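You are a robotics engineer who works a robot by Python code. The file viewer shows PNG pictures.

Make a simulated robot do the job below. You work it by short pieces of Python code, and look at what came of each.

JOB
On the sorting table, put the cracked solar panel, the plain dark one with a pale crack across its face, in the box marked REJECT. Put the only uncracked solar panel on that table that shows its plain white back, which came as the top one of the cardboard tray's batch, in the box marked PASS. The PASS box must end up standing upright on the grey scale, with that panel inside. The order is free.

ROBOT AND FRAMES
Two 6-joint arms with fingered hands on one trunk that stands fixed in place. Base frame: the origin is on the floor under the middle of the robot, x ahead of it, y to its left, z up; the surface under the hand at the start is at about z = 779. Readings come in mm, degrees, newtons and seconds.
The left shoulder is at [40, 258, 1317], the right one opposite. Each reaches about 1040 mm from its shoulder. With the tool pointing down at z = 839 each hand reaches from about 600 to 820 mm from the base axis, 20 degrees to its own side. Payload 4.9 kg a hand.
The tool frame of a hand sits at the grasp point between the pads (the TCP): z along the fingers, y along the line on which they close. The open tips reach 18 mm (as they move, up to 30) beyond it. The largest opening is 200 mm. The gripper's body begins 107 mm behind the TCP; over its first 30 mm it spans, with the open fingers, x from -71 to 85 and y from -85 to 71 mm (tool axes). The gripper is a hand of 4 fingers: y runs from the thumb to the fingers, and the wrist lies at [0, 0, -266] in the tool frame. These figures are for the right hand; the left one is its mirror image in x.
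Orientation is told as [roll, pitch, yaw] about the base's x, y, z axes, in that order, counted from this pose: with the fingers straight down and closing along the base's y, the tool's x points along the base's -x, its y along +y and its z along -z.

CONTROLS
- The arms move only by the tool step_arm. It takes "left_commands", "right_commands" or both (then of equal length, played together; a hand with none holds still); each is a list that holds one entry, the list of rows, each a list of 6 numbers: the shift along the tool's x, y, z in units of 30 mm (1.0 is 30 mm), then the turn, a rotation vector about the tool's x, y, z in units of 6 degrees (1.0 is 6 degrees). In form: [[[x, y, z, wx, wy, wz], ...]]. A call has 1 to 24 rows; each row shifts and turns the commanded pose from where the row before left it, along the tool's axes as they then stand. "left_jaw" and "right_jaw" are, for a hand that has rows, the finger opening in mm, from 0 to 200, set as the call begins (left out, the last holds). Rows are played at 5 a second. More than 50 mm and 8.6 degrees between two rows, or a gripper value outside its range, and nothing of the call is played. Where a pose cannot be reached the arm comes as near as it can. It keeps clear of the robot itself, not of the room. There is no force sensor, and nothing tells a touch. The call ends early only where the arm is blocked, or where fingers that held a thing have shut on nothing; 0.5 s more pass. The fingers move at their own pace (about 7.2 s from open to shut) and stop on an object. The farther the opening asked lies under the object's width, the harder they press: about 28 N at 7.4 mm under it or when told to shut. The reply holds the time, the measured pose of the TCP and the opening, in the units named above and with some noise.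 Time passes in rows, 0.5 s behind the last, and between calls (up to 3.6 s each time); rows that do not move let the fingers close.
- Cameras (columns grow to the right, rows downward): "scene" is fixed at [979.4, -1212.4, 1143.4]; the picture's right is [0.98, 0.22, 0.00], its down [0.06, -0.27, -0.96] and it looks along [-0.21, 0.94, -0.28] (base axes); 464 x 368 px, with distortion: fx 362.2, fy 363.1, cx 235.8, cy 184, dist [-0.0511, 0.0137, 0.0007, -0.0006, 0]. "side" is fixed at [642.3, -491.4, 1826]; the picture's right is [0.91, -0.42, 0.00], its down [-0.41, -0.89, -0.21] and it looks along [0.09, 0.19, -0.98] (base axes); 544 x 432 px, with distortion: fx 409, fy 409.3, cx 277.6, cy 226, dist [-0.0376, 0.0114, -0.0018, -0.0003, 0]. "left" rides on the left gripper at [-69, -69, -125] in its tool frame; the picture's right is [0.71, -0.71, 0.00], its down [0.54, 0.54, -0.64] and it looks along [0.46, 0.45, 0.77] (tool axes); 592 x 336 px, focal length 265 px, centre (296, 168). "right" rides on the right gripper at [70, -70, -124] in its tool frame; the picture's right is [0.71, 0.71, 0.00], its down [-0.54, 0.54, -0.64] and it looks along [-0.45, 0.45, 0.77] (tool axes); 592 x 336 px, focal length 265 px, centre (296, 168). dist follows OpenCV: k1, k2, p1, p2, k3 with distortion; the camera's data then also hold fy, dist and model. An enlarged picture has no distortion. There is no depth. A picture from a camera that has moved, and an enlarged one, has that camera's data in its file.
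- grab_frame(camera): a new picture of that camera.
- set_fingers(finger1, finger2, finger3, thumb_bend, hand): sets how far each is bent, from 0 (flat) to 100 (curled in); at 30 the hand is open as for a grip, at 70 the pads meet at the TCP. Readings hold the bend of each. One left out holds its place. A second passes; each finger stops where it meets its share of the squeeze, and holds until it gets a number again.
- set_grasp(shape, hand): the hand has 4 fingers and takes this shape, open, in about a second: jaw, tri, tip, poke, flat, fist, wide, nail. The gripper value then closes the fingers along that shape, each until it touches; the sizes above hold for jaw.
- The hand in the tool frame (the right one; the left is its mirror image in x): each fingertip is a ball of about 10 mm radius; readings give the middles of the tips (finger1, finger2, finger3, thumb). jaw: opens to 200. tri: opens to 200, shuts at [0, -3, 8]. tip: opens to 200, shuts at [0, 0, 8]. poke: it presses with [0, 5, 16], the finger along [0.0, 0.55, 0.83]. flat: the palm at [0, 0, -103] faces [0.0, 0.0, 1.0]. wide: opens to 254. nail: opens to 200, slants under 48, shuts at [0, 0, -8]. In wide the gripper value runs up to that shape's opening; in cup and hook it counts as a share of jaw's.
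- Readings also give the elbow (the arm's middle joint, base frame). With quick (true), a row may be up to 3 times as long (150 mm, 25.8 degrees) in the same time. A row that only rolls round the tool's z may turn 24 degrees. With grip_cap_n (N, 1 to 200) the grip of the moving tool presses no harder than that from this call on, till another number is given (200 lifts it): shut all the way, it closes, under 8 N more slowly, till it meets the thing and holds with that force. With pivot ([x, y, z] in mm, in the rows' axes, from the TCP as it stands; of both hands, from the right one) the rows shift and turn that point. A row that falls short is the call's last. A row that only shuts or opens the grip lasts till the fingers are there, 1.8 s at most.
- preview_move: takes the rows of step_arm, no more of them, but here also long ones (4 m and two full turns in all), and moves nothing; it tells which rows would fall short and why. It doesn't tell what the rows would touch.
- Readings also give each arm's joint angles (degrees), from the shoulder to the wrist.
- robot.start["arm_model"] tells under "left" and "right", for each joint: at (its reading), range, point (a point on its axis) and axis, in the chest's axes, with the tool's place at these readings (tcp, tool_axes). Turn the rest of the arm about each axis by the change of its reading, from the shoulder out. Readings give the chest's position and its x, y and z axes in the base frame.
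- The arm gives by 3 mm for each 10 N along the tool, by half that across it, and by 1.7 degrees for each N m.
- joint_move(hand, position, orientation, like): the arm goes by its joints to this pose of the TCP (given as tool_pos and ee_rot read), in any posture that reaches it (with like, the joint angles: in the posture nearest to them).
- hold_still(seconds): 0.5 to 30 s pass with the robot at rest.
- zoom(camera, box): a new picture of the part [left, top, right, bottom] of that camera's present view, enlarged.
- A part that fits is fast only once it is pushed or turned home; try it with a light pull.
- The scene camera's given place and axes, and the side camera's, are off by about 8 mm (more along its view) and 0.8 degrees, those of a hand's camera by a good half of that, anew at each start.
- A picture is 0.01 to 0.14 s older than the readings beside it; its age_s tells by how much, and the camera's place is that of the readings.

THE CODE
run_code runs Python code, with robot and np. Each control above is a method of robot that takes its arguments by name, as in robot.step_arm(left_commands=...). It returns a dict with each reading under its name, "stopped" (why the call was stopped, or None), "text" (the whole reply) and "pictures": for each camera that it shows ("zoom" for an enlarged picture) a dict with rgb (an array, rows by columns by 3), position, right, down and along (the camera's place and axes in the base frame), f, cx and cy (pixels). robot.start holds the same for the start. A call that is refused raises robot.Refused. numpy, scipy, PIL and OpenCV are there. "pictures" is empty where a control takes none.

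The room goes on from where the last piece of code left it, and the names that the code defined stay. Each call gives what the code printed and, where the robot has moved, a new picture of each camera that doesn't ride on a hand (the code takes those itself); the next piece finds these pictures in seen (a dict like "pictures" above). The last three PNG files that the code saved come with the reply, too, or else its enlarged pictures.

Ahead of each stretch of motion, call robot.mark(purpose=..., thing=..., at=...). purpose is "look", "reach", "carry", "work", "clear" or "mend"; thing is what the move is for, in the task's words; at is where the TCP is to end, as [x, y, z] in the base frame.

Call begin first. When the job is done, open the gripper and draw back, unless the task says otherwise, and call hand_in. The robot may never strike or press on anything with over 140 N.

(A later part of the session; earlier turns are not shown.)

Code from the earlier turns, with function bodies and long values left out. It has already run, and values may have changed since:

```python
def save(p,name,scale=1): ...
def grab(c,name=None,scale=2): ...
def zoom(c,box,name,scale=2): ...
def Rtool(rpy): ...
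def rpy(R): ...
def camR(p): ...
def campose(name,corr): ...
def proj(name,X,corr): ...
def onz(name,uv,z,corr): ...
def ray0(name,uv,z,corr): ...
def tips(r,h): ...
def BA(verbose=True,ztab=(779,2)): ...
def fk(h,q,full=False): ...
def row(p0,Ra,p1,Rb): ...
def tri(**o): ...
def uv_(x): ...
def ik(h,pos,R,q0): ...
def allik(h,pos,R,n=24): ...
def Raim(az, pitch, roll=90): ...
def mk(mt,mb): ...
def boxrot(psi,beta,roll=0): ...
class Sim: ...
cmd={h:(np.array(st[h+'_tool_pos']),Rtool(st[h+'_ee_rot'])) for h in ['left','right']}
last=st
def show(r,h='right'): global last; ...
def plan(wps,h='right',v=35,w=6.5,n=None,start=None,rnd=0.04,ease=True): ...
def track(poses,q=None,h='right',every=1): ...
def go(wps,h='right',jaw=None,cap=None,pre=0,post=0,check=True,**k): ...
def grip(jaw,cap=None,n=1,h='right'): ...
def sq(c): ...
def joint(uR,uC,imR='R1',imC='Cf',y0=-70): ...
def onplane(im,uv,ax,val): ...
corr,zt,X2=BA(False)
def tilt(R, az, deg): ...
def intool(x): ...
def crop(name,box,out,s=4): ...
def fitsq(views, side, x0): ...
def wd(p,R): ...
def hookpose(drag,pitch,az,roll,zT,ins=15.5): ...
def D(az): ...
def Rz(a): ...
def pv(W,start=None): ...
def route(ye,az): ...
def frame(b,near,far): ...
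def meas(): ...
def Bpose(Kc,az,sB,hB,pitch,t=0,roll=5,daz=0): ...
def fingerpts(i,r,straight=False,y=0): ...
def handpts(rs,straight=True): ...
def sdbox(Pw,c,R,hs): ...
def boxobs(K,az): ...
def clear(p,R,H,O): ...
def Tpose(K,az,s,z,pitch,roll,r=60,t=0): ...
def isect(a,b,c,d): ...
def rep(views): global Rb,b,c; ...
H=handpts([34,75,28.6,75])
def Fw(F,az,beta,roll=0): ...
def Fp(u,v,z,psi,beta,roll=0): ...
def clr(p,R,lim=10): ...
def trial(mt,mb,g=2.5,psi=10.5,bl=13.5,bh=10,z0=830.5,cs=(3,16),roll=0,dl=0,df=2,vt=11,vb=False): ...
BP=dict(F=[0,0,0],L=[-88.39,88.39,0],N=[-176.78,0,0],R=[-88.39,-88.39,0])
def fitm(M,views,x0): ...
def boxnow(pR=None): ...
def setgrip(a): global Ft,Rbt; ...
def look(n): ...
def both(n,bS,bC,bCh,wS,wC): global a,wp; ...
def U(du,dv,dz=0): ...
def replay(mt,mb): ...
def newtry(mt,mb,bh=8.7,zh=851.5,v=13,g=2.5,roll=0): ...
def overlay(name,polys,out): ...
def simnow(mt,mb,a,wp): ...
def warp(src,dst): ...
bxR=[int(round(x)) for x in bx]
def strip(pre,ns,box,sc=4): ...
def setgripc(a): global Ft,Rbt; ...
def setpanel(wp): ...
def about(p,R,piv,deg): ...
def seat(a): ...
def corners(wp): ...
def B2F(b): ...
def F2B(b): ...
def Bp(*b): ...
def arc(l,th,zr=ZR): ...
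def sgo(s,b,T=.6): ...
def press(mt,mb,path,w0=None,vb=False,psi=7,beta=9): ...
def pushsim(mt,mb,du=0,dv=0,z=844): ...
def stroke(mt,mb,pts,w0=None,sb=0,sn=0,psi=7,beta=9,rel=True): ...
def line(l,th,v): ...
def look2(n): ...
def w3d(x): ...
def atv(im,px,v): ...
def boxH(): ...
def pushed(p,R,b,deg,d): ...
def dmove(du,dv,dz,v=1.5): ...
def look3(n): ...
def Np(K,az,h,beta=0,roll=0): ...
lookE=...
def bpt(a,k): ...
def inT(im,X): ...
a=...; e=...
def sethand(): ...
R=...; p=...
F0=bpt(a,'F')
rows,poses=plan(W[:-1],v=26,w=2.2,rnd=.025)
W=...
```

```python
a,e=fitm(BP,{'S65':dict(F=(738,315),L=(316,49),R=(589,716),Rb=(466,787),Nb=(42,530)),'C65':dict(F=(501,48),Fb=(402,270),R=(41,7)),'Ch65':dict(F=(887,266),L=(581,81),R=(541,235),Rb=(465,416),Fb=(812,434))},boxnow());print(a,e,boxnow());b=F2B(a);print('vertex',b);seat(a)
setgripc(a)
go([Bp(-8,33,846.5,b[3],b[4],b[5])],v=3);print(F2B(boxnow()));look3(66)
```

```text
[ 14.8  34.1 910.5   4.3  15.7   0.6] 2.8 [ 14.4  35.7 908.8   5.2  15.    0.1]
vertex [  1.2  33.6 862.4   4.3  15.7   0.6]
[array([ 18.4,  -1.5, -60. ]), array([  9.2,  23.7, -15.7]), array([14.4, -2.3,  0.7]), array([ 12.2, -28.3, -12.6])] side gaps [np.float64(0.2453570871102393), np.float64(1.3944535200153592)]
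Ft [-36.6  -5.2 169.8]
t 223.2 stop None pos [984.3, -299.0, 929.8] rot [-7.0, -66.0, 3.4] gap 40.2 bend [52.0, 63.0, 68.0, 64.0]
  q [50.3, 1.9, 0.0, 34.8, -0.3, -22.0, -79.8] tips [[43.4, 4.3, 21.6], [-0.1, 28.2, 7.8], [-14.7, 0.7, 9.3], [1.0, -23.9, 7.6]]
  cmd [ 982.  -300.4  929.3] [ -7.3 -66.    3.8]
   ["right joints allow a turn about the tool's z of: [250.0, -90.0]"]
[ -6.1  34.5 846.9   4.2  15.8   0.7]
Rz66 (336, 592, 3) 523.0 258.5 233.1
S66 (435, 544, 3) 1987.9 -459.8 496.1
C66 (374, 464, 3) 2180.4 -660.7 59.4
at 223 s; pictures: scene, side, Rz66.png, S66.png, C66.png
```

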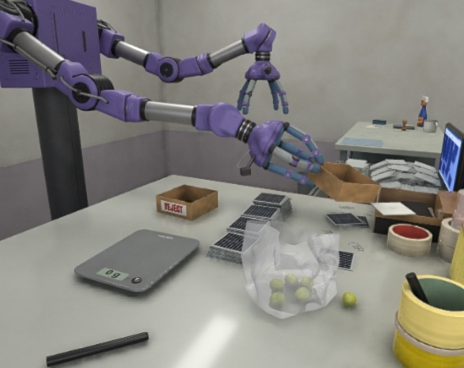

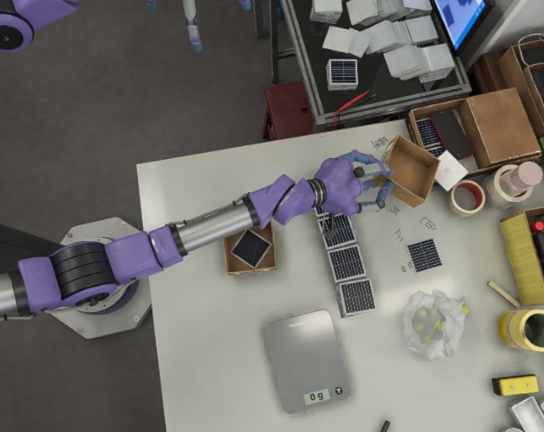

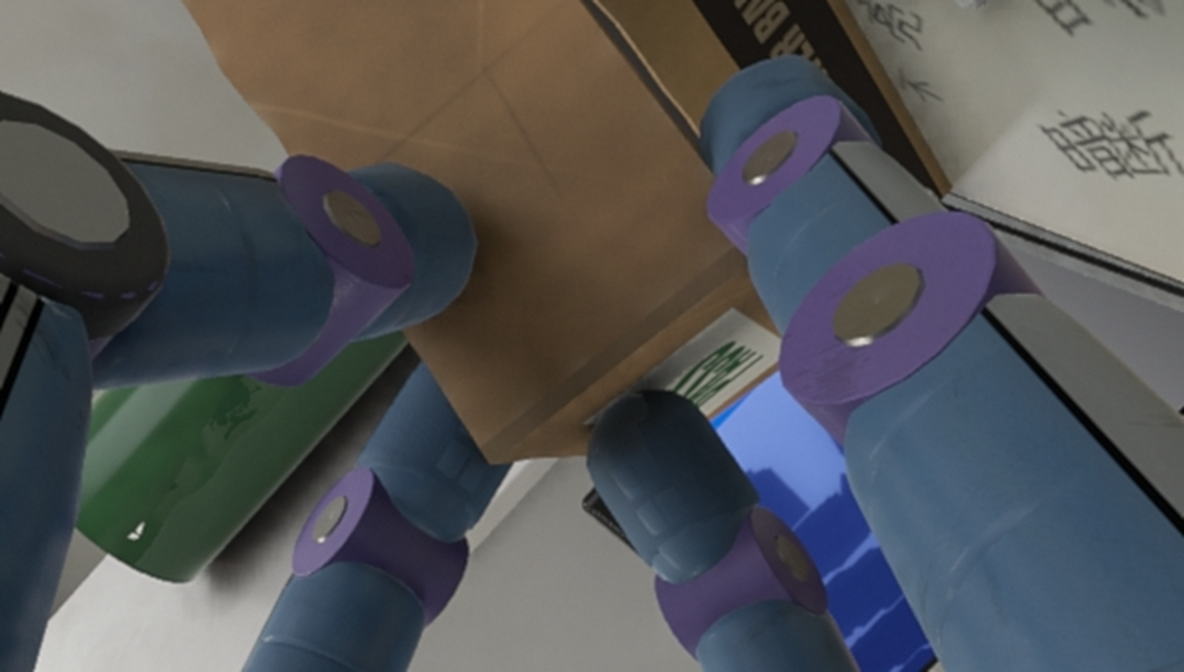

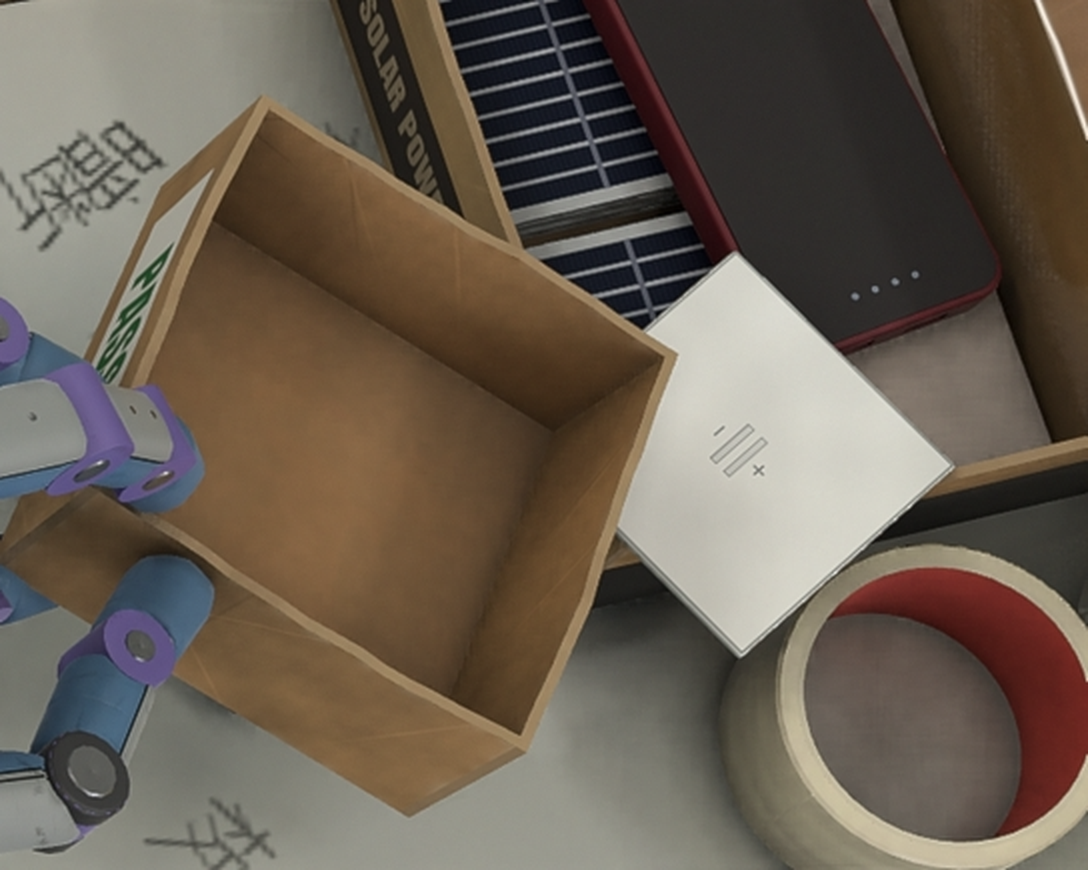

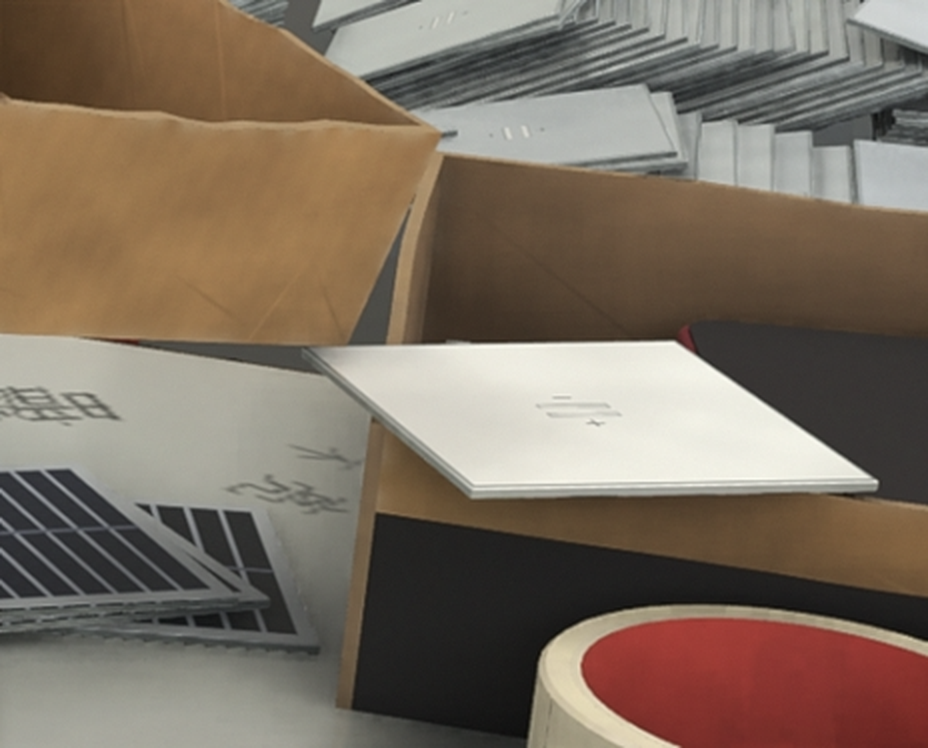

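```python
def vfit(n,S,C):
    global a,b
    a,e=fitm(BP,{'S%d'%n:dict(zip(['F','L','R','Rb'],S)),'C%d'%n:dict(zip(['F','Fb'],C))},boxnow());b=F2B(a);print('box',a,e,'vertex',b[:3],atv('C%d'%n,C[1],b[1]));seat(a)
vfit(66,[(680,353),(263,94),(531,751),(408,817)],[(443,132),(347,345)])
d=np.array([-10.3,32.6,838.8])-b[:3];print(d)
robot.mark(purpose="mend",thing="white-backed solar panel, tip its overhang and draw it back",at=[float(x) for x in cmd['right'][0]+U(*d)])
if abs(d[1])<2: dmove(d[0],d[1],d[2],v=1.7);look3(67)
```

```text
box [  6.1  33.2 892.6   4.5  15.9   0.9] 2.2 vertex [ -7.6  32.9 844.5] [ -7.3  32.9 844.7]
[array([ 19.8,  -2.6, -56.5]), array([ 10.7,  24.5, -13.6]), array([15.6, -1.5,  2.9]), array([ 13.2, -27.4, -10.3])] side gaps [np.float64(-0.2060820307639517), np.float64(0.05805904669841766)]
[-2.7 -0.3 -5.7]
t 224.5 stop None pos [980.8, -298.2, 923.8] rot [-6.9, -66.1, 3.4] gap 39.3 bend [52.0, 63.0, 66.0, 64.0]
  q [49.6, 1.8, 0.0, 35.1, -0.8, -21.6, -79.6] tips [[41.9, 5.5, 21.3], [0.4, 26.8, 7.9], [-17.7, -2.2, 9.4], [-0.1, -26.5, 8.0]]
  cmd [ 979.3 -300.1  923.6] [ -7.3 -66.    3.8]
   ["right joints allow a turn about the tool's z of: [250.0, -90.0]"]
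kin [ -9.6  34.9 841.1   4.3  15.7   0.8] cmd [-10.7  32.7 840.8   4.3  15.7   0.6]
Rz67 (336, 592, 3) 523.0 258.5 233.1
S67 (435, 544, 3) 1987.9 -459.8 496.1
C67 (374, 464, 3) 2180.4 -660.7 59.4
at 224 s; pictures: scene, side, Rz67.png, S67.png, C67.png
```

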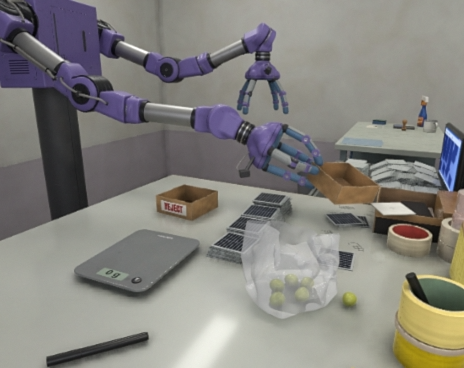

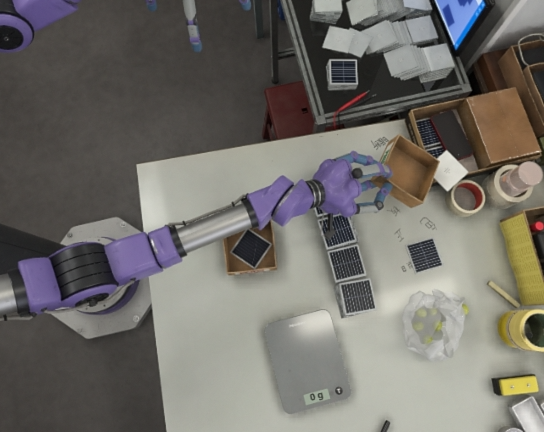

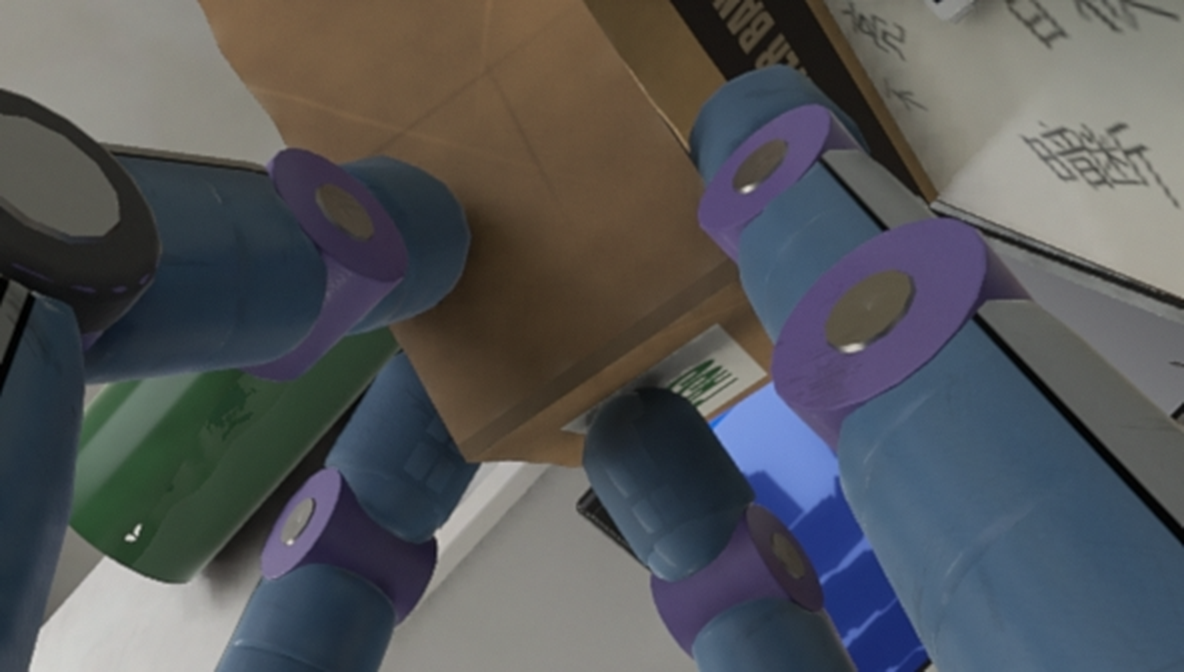

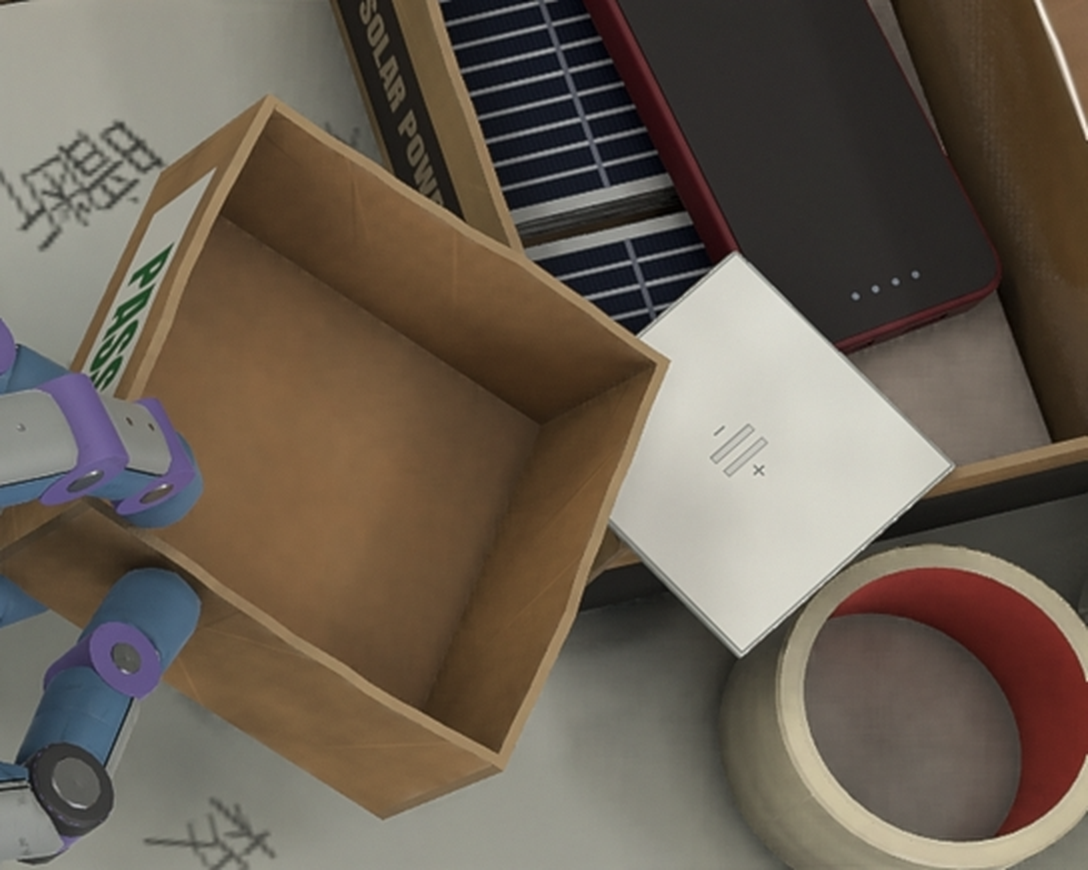

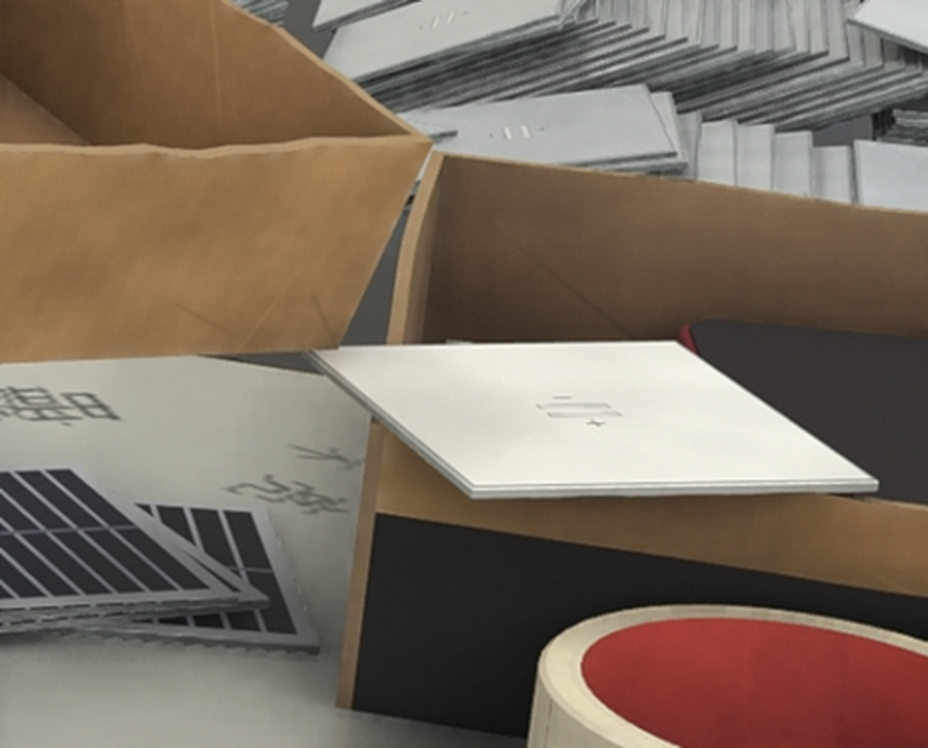

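```python
vfit(67,[(671,360),(269,94),(507,769),(382,820)],[(434,140),(338,349)])
ims=[]
for i in range(2):
    show(robot.hold_still(seconds=.7));zoom('right',bxR,'Rz68_%d'%i)
zoom('scene',[345,175,420,235],'C68')
```

```text
box [  4.4  32.2 890.6   4.9  15.6   5.5] 2.3 vertex [ -9.3  35.9 842.7] [ -9.1  35.9 842.6]
[array([ 18.7,  -3.6, -58.5]), array([ 10.1,  23.9, -19.4]), array([15.6, -1.6,  2.7]), array([ 13. , -28.5, -10.4])] side gaps [np.float64(-0.24229691299840184), np.float64(0.9822141180772892)]
t 225.2 stop None pos [980.7, -298.1, 923.5] rot [-6.9, -66.0, 3.6] gap 38.6 bend [52.0, 62.0, 68.0, 64.0]
  q [49.6, 1.8, 0.0, 35.1, -0.7, -21.7, -79.7] tips [[43.6, 6.0, 20.5], [0.9, 30.2, 7.8], [-14.6, 3.4, 9.0], [0.9, -21.5, 6.5]]
  cmd [ 979.3 -300.1  923.6] [ -7.3 -66.    3.8]
Rz68_0 (336, 592, 3) 523.0 258.5 233.1
t 225.9 stop None pos [980.8, -298.2, 923.7] rot [-6.9, -66.0, 3.5] gap 38.5 bend [52.0, 62.0, 68.0, 65.0]
  q [49.6, 1.8, 0.0, 35.1, -0.7, -21.7, -79.7] tips [[43.6, 5.3, 20.6], [-0.2, 29.3, 7.8], [-13.9, 3.5, 8.5], [0.1, -22.4, 9.9]]
  cmd [ 979.3 -300.1  923.6] [ -7.3 -66.    3.8]
Rz68_1 (336, 592, 3) 523.0 258.5 233.1
C68 (374, 464, 3) 2180.4 -660.7 59.4
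at 226 s; pictures: scene, side, Rz68_0.png, Rz68_1.png, C68.png
```

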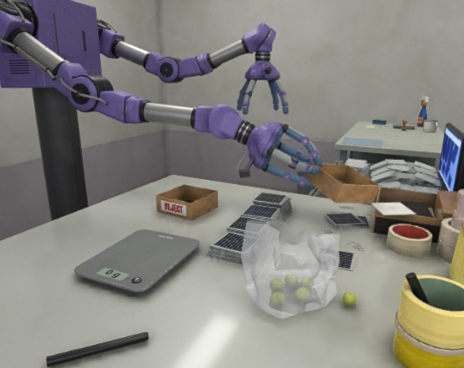

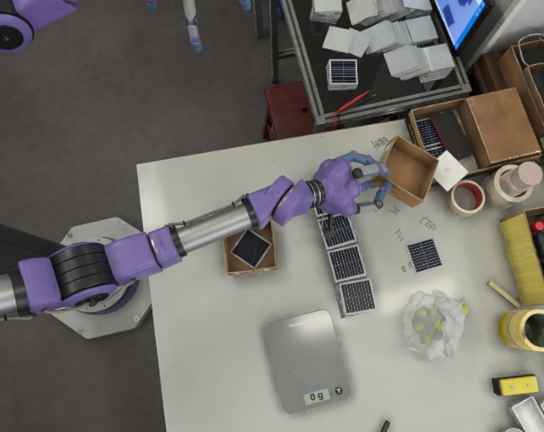

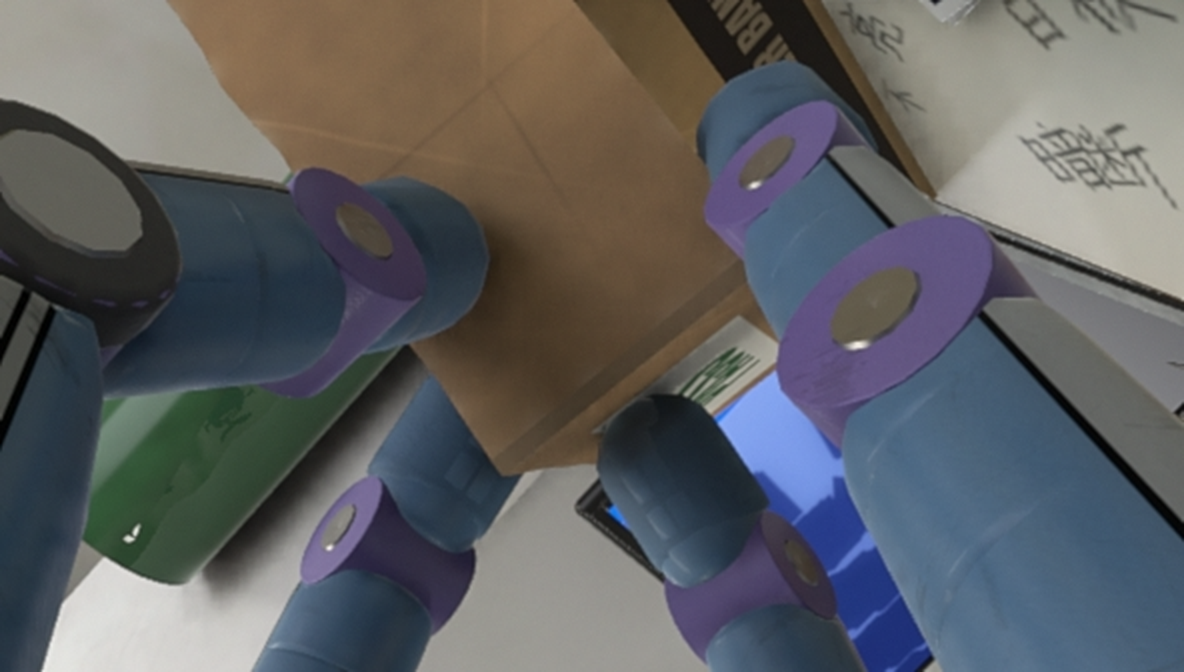

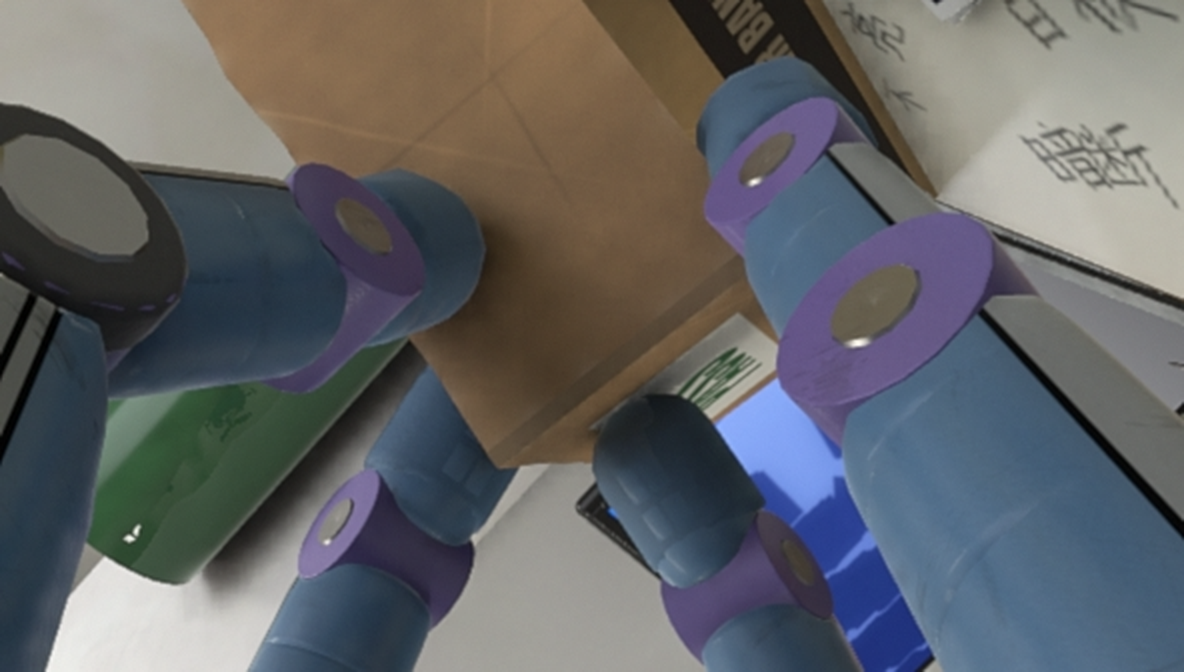

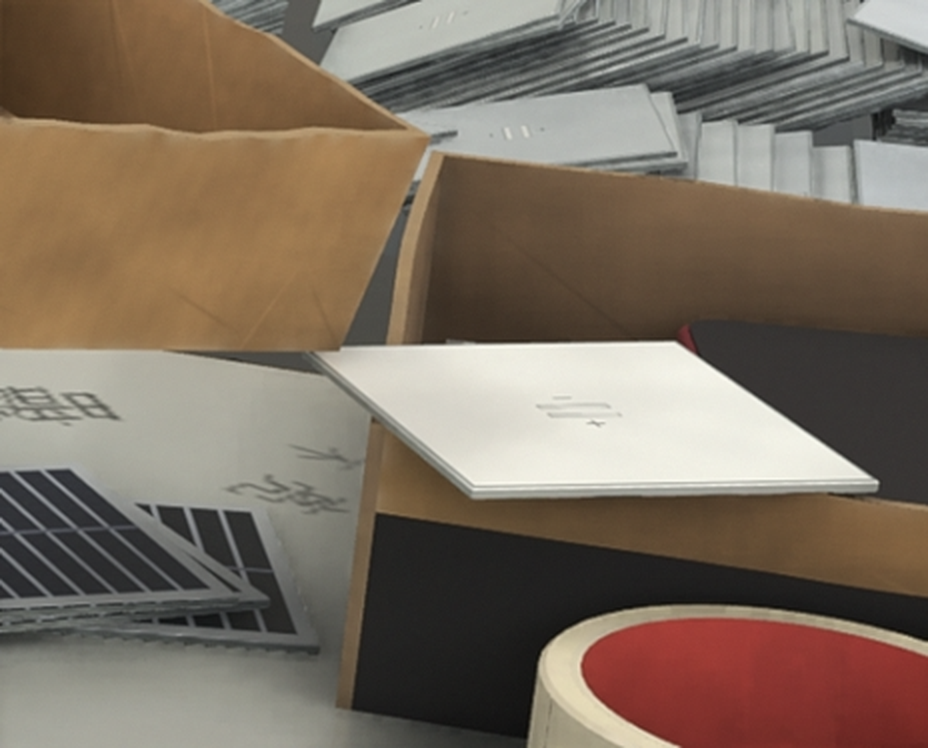

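```python
W=[Bp(-14,32,858,4.3,15.7,.6),Bp(-45,12,850,4,16.5,.5),Bp(-68,-22,815,3,19,0),Bp(-74,-32,790,2.5,20,0),Bp(-74,-32,778.5,2.5,20,0)]
rows,poses=plan(W,v=9,w=1.2,rnd=.03);cl=[clr(p,R,8) for p,R in poses];print(cl);track(poses,every=6)
if min(v for c in cl for k,v in {**c,'x':9}.items() if k[0] in 'sxq')>2:
    robot.mark(purpose="mend",thing="PASS box, shift the pinch onto its solid corner",at=[float(x) for x in W[-1][0]])
    go(W,v=9,w=1.2,rnd=.03);print(F2B(boxnow()))
    def lookT(n): zoom('right',bxR,'Rz%d'%n);zoom('side',[346,148,456,236],'S%d'%n);zoom('scene',[260,165,380,261],'C%d'%n)
    lookT(69)
```

```text
[{'panel/box': 1.7}, {'panel/box': 7.8}, {}, {}, {}, {}, {}, {}, {}, {}, {}, {}, {}, {}, {}, {}, {'q/box': 6.3, 's2/f1': 6.1, 'tab/box': 3.5}, {'q/box': 4.7, 's2/f1': 3.0, 'tab/box': 0.1}]
0 [ 978.7 -300.1  926.8] [ -7.3 -66.    3.8] [ 48.7   2.    0.   37.1   0.1 -22.9 -79.9] 0.0
6 [ 945.1 -312.1  934.9] [ -7.1 -65.3   3.4] [ 40.1   3.2   0.   53.4   5.9 -32.6 -79.6] 0.0
12 [ 917.4 -339.2  905. ] [ -7.1 -62.7   2.5] [ 35.7   5.5   0.   57.6   9.2 -35.6 -79.6] 0.0
17 [ 911.4 -346.6  872.7] [ -6.7 -61.8   1.7] [ 35.3   5.8   0.   54.2   8.3 -32.2 -80. ] 0.0
t 230.0 stop None pos [913.3, -345.2, 872.9] rot [-7.0, -62.1, 2.2] gap 38.5 bend [52.0, 62.0, 68.0, 65.0]
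  q [35.6, 5.8, 0.0, 53.5, 8.3, -31.5, -80.7] tips [[43.6, 5.3, 20.6], [-0.2, 29.3, 7.8], [-13.9, 3.5, 8.5], [0.1, -22.4, 9.9]]
  cmd [ 911.4 -346.6  872.7] [ -6.7 -61.8   1.7]
   ["right joints allow a turn about the tool's z of: [250.0, -90.0]"]
[-71.8 -29.7 779.6   2.7  19.6  -0.1]
Rz69 (336, 592, 3) 523.0 258.5 233.1
S69 (435, 544, 3) 1998.6 -334.7 384.0
C69 (374, 464, 3) 1384.0 -92.7 75.3
at 230 s; pictures: scene, side, Rz69.png, S69.png, C69.png
```

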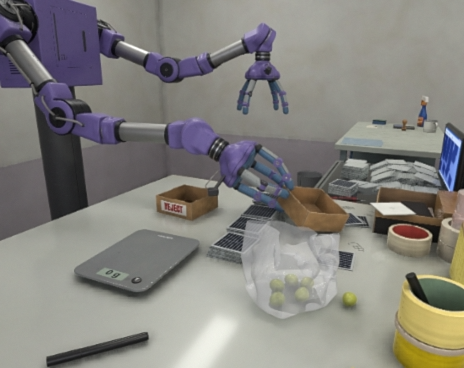

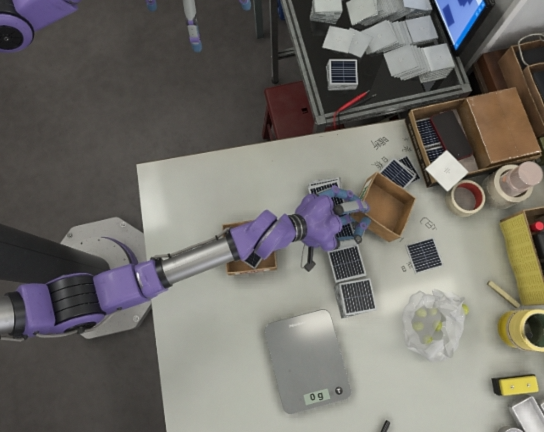

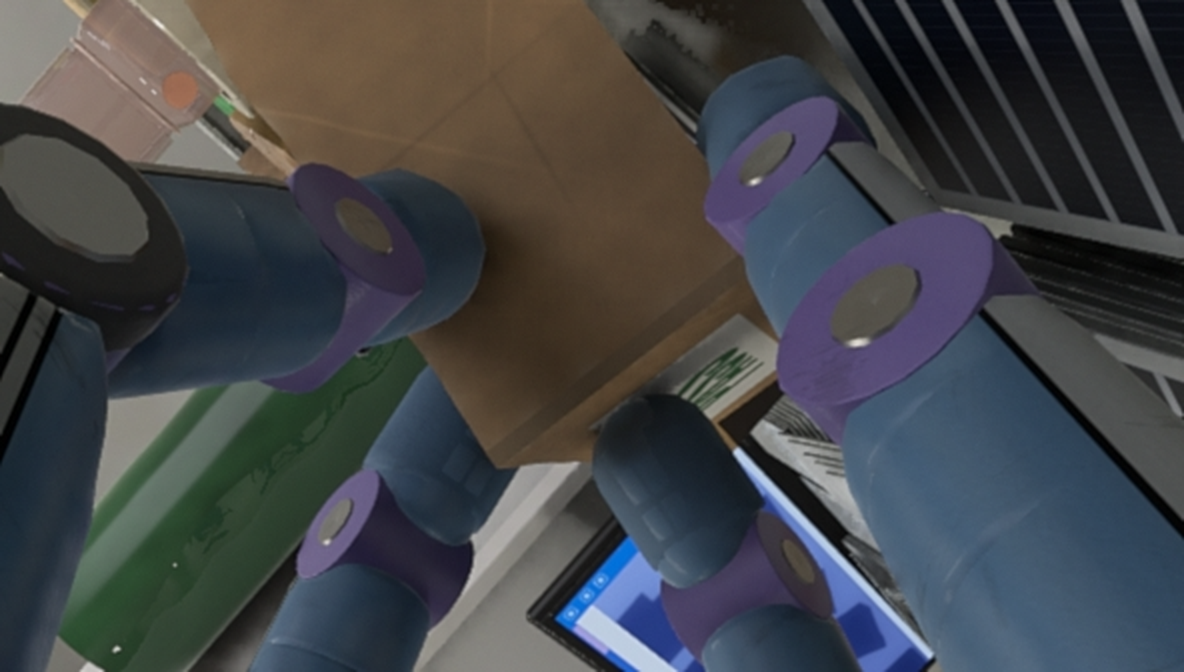

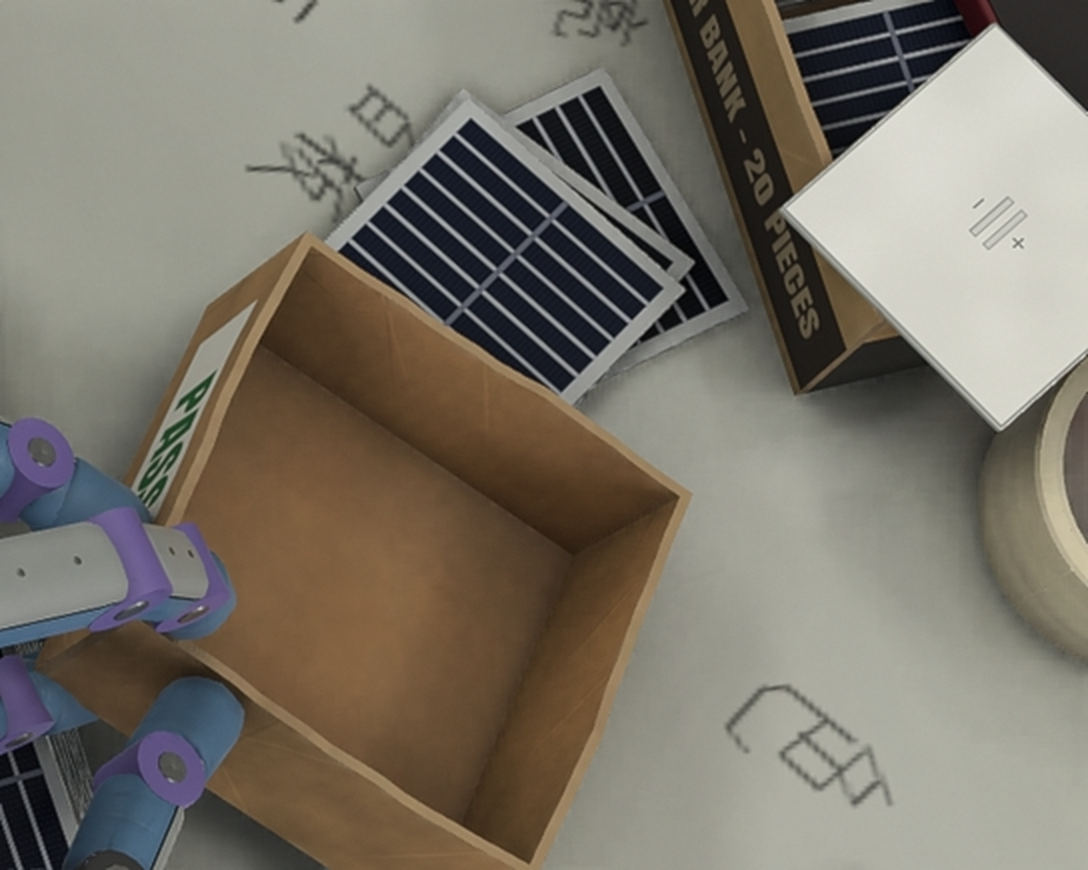

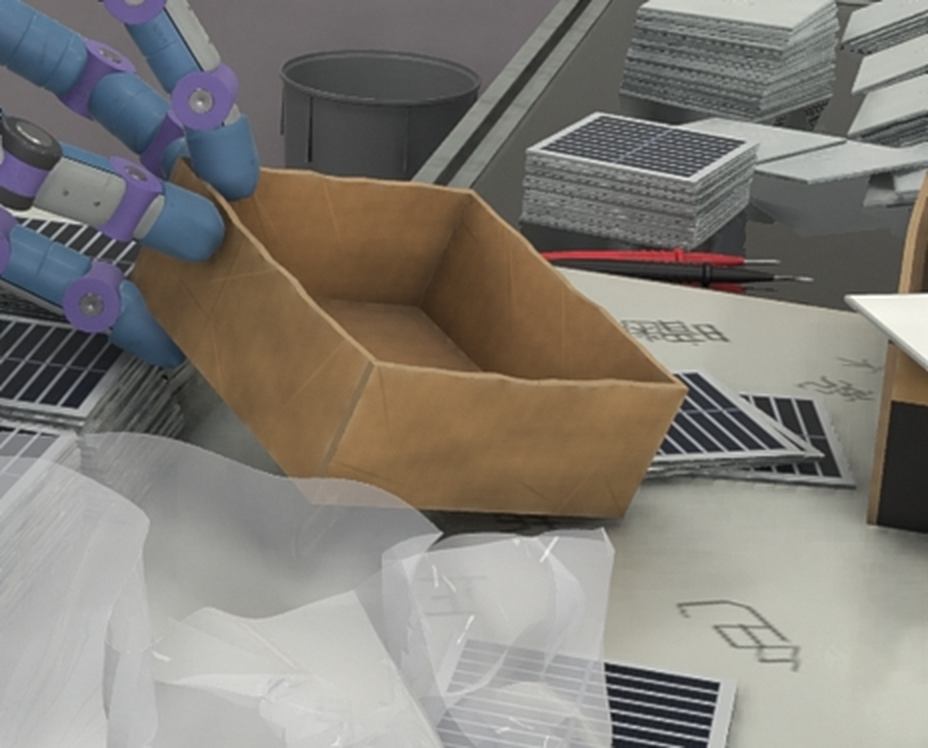

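```python
a,e=fitm(BP,{'S69':dict(F=(694,494),L=(306,231),Lb=(205,307),Nb=(32,671)),'C69':dict(F=(689,387),L=(473,189),R=(374,361),N=(179,160),Fb=(623,517))},boxnow());print(a,e,F2B(a));seat(a)
if F2B(a)[2]<783:
    show(robot.set_fingers(finger3=63.3,hand='right'))
    show(robot.set_fingers(finger2=66.4,thumb_bend=66.0,hand='right'));show(robot.hold_still(seconds=.5));lookT(70)
```

```text
[-55.5 -30.5 827.    2.6  18.7   0.4] 3.3 [-71.5 -30.8 779.6   2.6  18.7   0.4]
[array([ 17.4,  -3.2, -56.6]), array([  9.9,  24.3, -13.6]), array([14.3,  0. ,  2.1]), array([ 15.2, -27. ,  -9.6])] side gaps [np.float64(0.18868777557550231), np.float64(-1.6822456308159168)]
t 231.2 stop None pos [913.1, -345.3, 872.7] rot [-7.1, -62.0, 2.2] gap 36.9 bend [53.0, 63.0, 63.0, 65.0]
  q [35.6, 5.8, 0.0, 53.6, 8.3, -31.5, -80.6] tips [[41.5, 4.7, 21.6], [-0.2, 29.3, 7.8], [-25.2, 2.5, 9.9], [-0.1, -23.6, 8.2]]
  cmd [ 911.4 -346.6  872.7] [ -6.7 -61.8   1.7]
t 232.6 stop None pos [913.1, -345.2, 872.8] rot [-7.0, -62.0, 2.2] gap 35.3 bend [53.0, 67.0, 63.0, 66.0]
  q [35.6, 5.8, 0.0, 53.6, 8.3, -31.5, -80.7] tips [[42.3, 4.5, 21.4], [-0.1, 17.8, 8.6], [-25.2, 1.4, 10.1], [0.0, -20.2, 8.6]]
  cmd [ 911.4 -346.6  872.7] [ -6.7 -61.8   1.7]
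t 233.1 stop None pos [913.1, -345.3, 872.6] rot [-7.0, -62.0, 2.2] gap 35.5 bend [53.0, 65.0, 64.0, 66.0]
  q [35.6, 5.8, 0.0, 53.5, 8.3, -31.6, -80.6] tips [[42.3, 4.5, 21.4], [-0.4, 20.8, 7.9], [-24.0, 5.0, 9.1], [0.0, -20.2, 8.6]]
  cmd [ 911.4 -346.6  872.7] [ -6.7 -61.8   1.7]
Rz70 (336, 592, 3) 523.0 258.5 233.1
S70 (435, 544, 3) 1998.6 -334.7 384.0
C70 (374, 464, 3) 1384.0 -92.7 75.3
at 233 s; pictures: scene, side, Rz70.png, S70.png, C70.png
```

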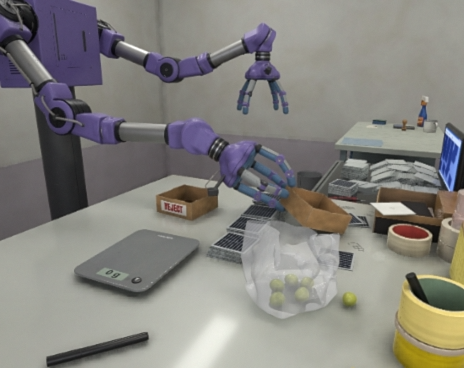

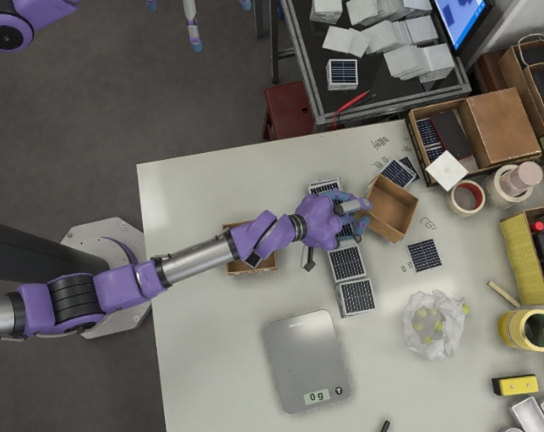

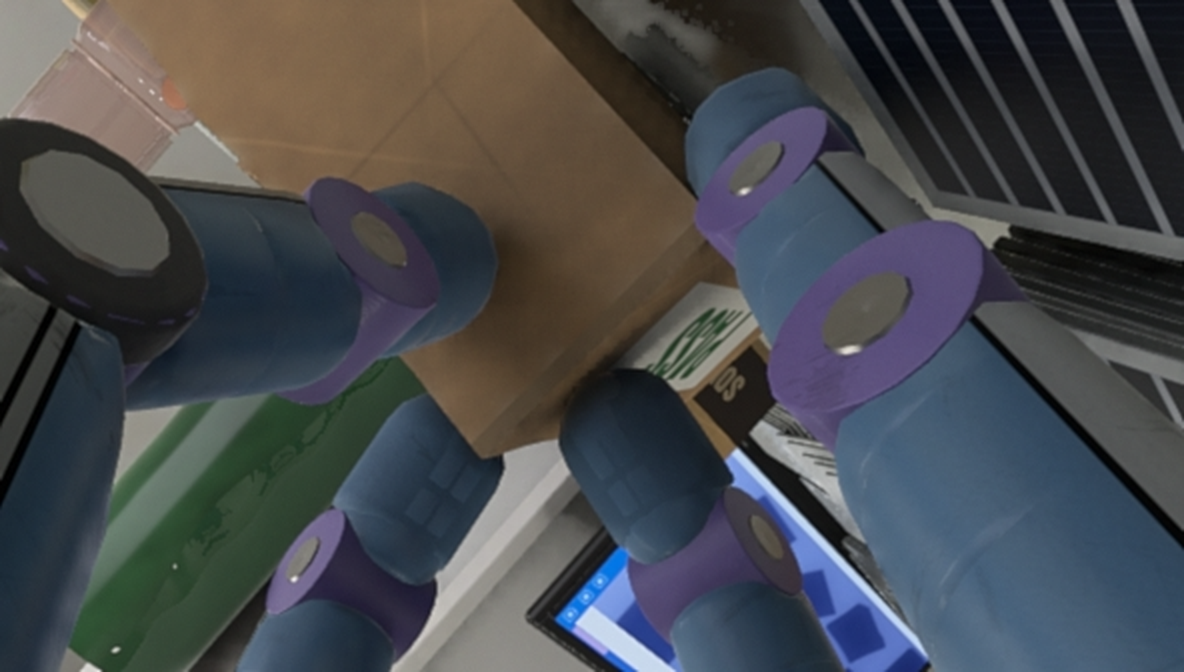

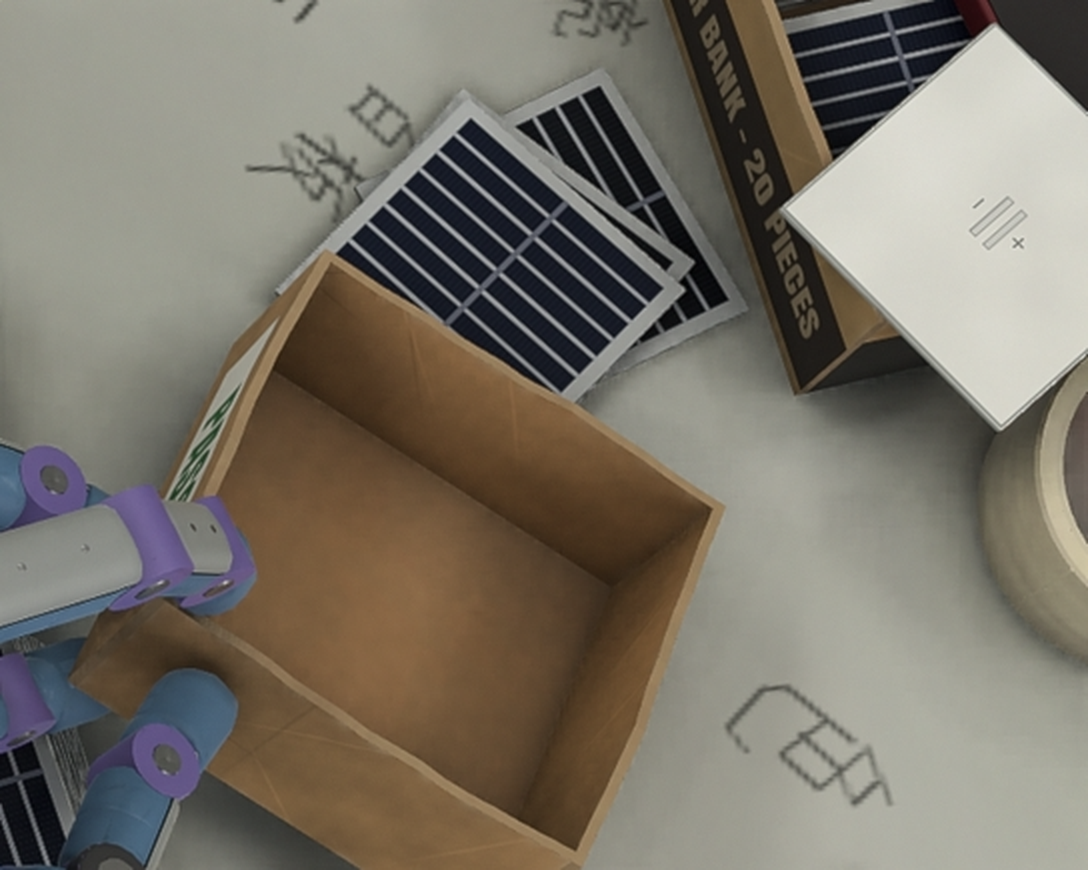

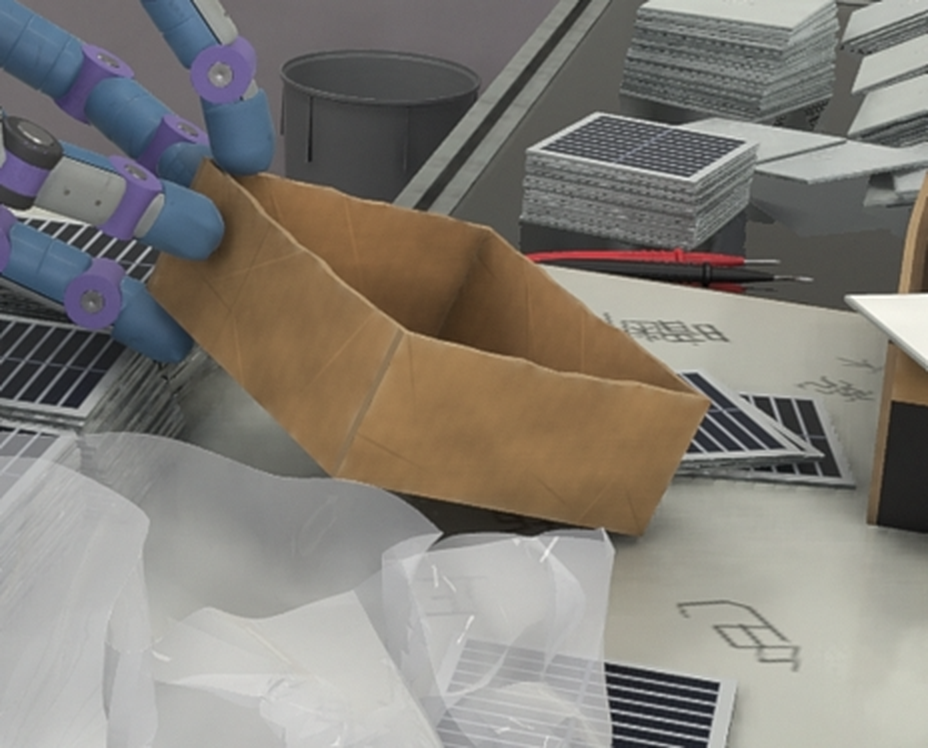

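```python
a,e=fitm(BP,{'S70':dict(F=(726,505),L=(327,250),Lb=(228,350),Nb=(69,682),R=(583,866)),'C70':dict(F=(713,398),L=(491,228),R=(404,331),N=(204,160),Fb=(641,537),Rb=(337,478))},boxnow());print(a,e,F2B(a));seat(a)
pm,Rm=meas();print([Rm.T@(bpt(a,k)-pm) for k in ('N','Nb')]);print(proj('Rz70',bpt(a,'N'),corr),proj('Rz70',bpt(a,'Nb'),corr))
```

```text
[-47.7 -35.4 825.7   0.4  19.3  -7.9] 5.0 [-64.  -42.5 779.    0.4  19.3  -7.9]
[array([ 11.4,   3.1, -58.7]), array([  2.4,  16.8, -13.9]), array([8.5, 0.5, 8.6]), array([  7.1, -23.9, -16.1])] side gaps [np.float64(0.14455641071202052), np.float64(1.8934630730497837)]
[array([-14.3,   5. ,   1.9]), array([35.2,  2.9,  8.7])]
[485.  449.1] [719.4 215.1]
at 233 s; pictures: none, as the robot has not moved
```

```python
show(robot.set_fingers(finger3=69,hand='right'));show(robot.hold_still(seconds=.5));zoom('right',bxR,'Rz71a')
t3=last['right_fingertips'][2];t1=last['right_fingertips'][0]
if t3[0]<-16 and t1[0]>43:
    show(robot.set_fingers(finger2=55,thumb_bend=55,hand='right'));show(robot.hold_still(seconds=.5))
lookT(71)
```

```text
t 233.9 stop None pos [913.1, -345.3, 872.8] rot [-7.2, -62.0, 2.2] gap 35.2 bend [52.0, 66.0, 64.0, 66.0]
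  q [35.6, 5.8, 0.0, 53.6, 8.2, -31.5, -80.6] tips [[42.9, 4.4, 21.2], [-0.4, 20.2, 7.7], [-21.6, 1.2, 9.7], [-0.1, -18.2, 7.7]]
  cmd [ 911.4 -346.6  872.7] [ -6.7 -61.8   1.7]
t 234.4 stop None pos [913.1, -345.3, 872.7] rot [-7.0, -62.0, 2.2] gap 34.6 bend [52.0, 66.0, 64.0, 66.0]
  q [35.6, 5.8, 0.0, 53.6, 8.3, -31.6, -80.6] tips [[42.3, 3.7, 21.3], [-0.4, 20.2, 7.7], [-22.8, 1.8, 9.9], [-0.1, -18.2, 7.7]]
  cmd [ 911.4 -346.6  872.7] [ -6.7 -61.8   1.7]
Rz71a (336, 592, 3) 523.0 258.5 233.1
Rz71 (336, 592, 3) 523.0 258.5 233.1
S71 (435, 544, 3) 1998.6 -334.7 384.0
C71 (374, 464, 3) 1384.0 -92.7 75.3
at 234 s; pictures: scene, side, Rz71.png, S71.png, C71.png
```

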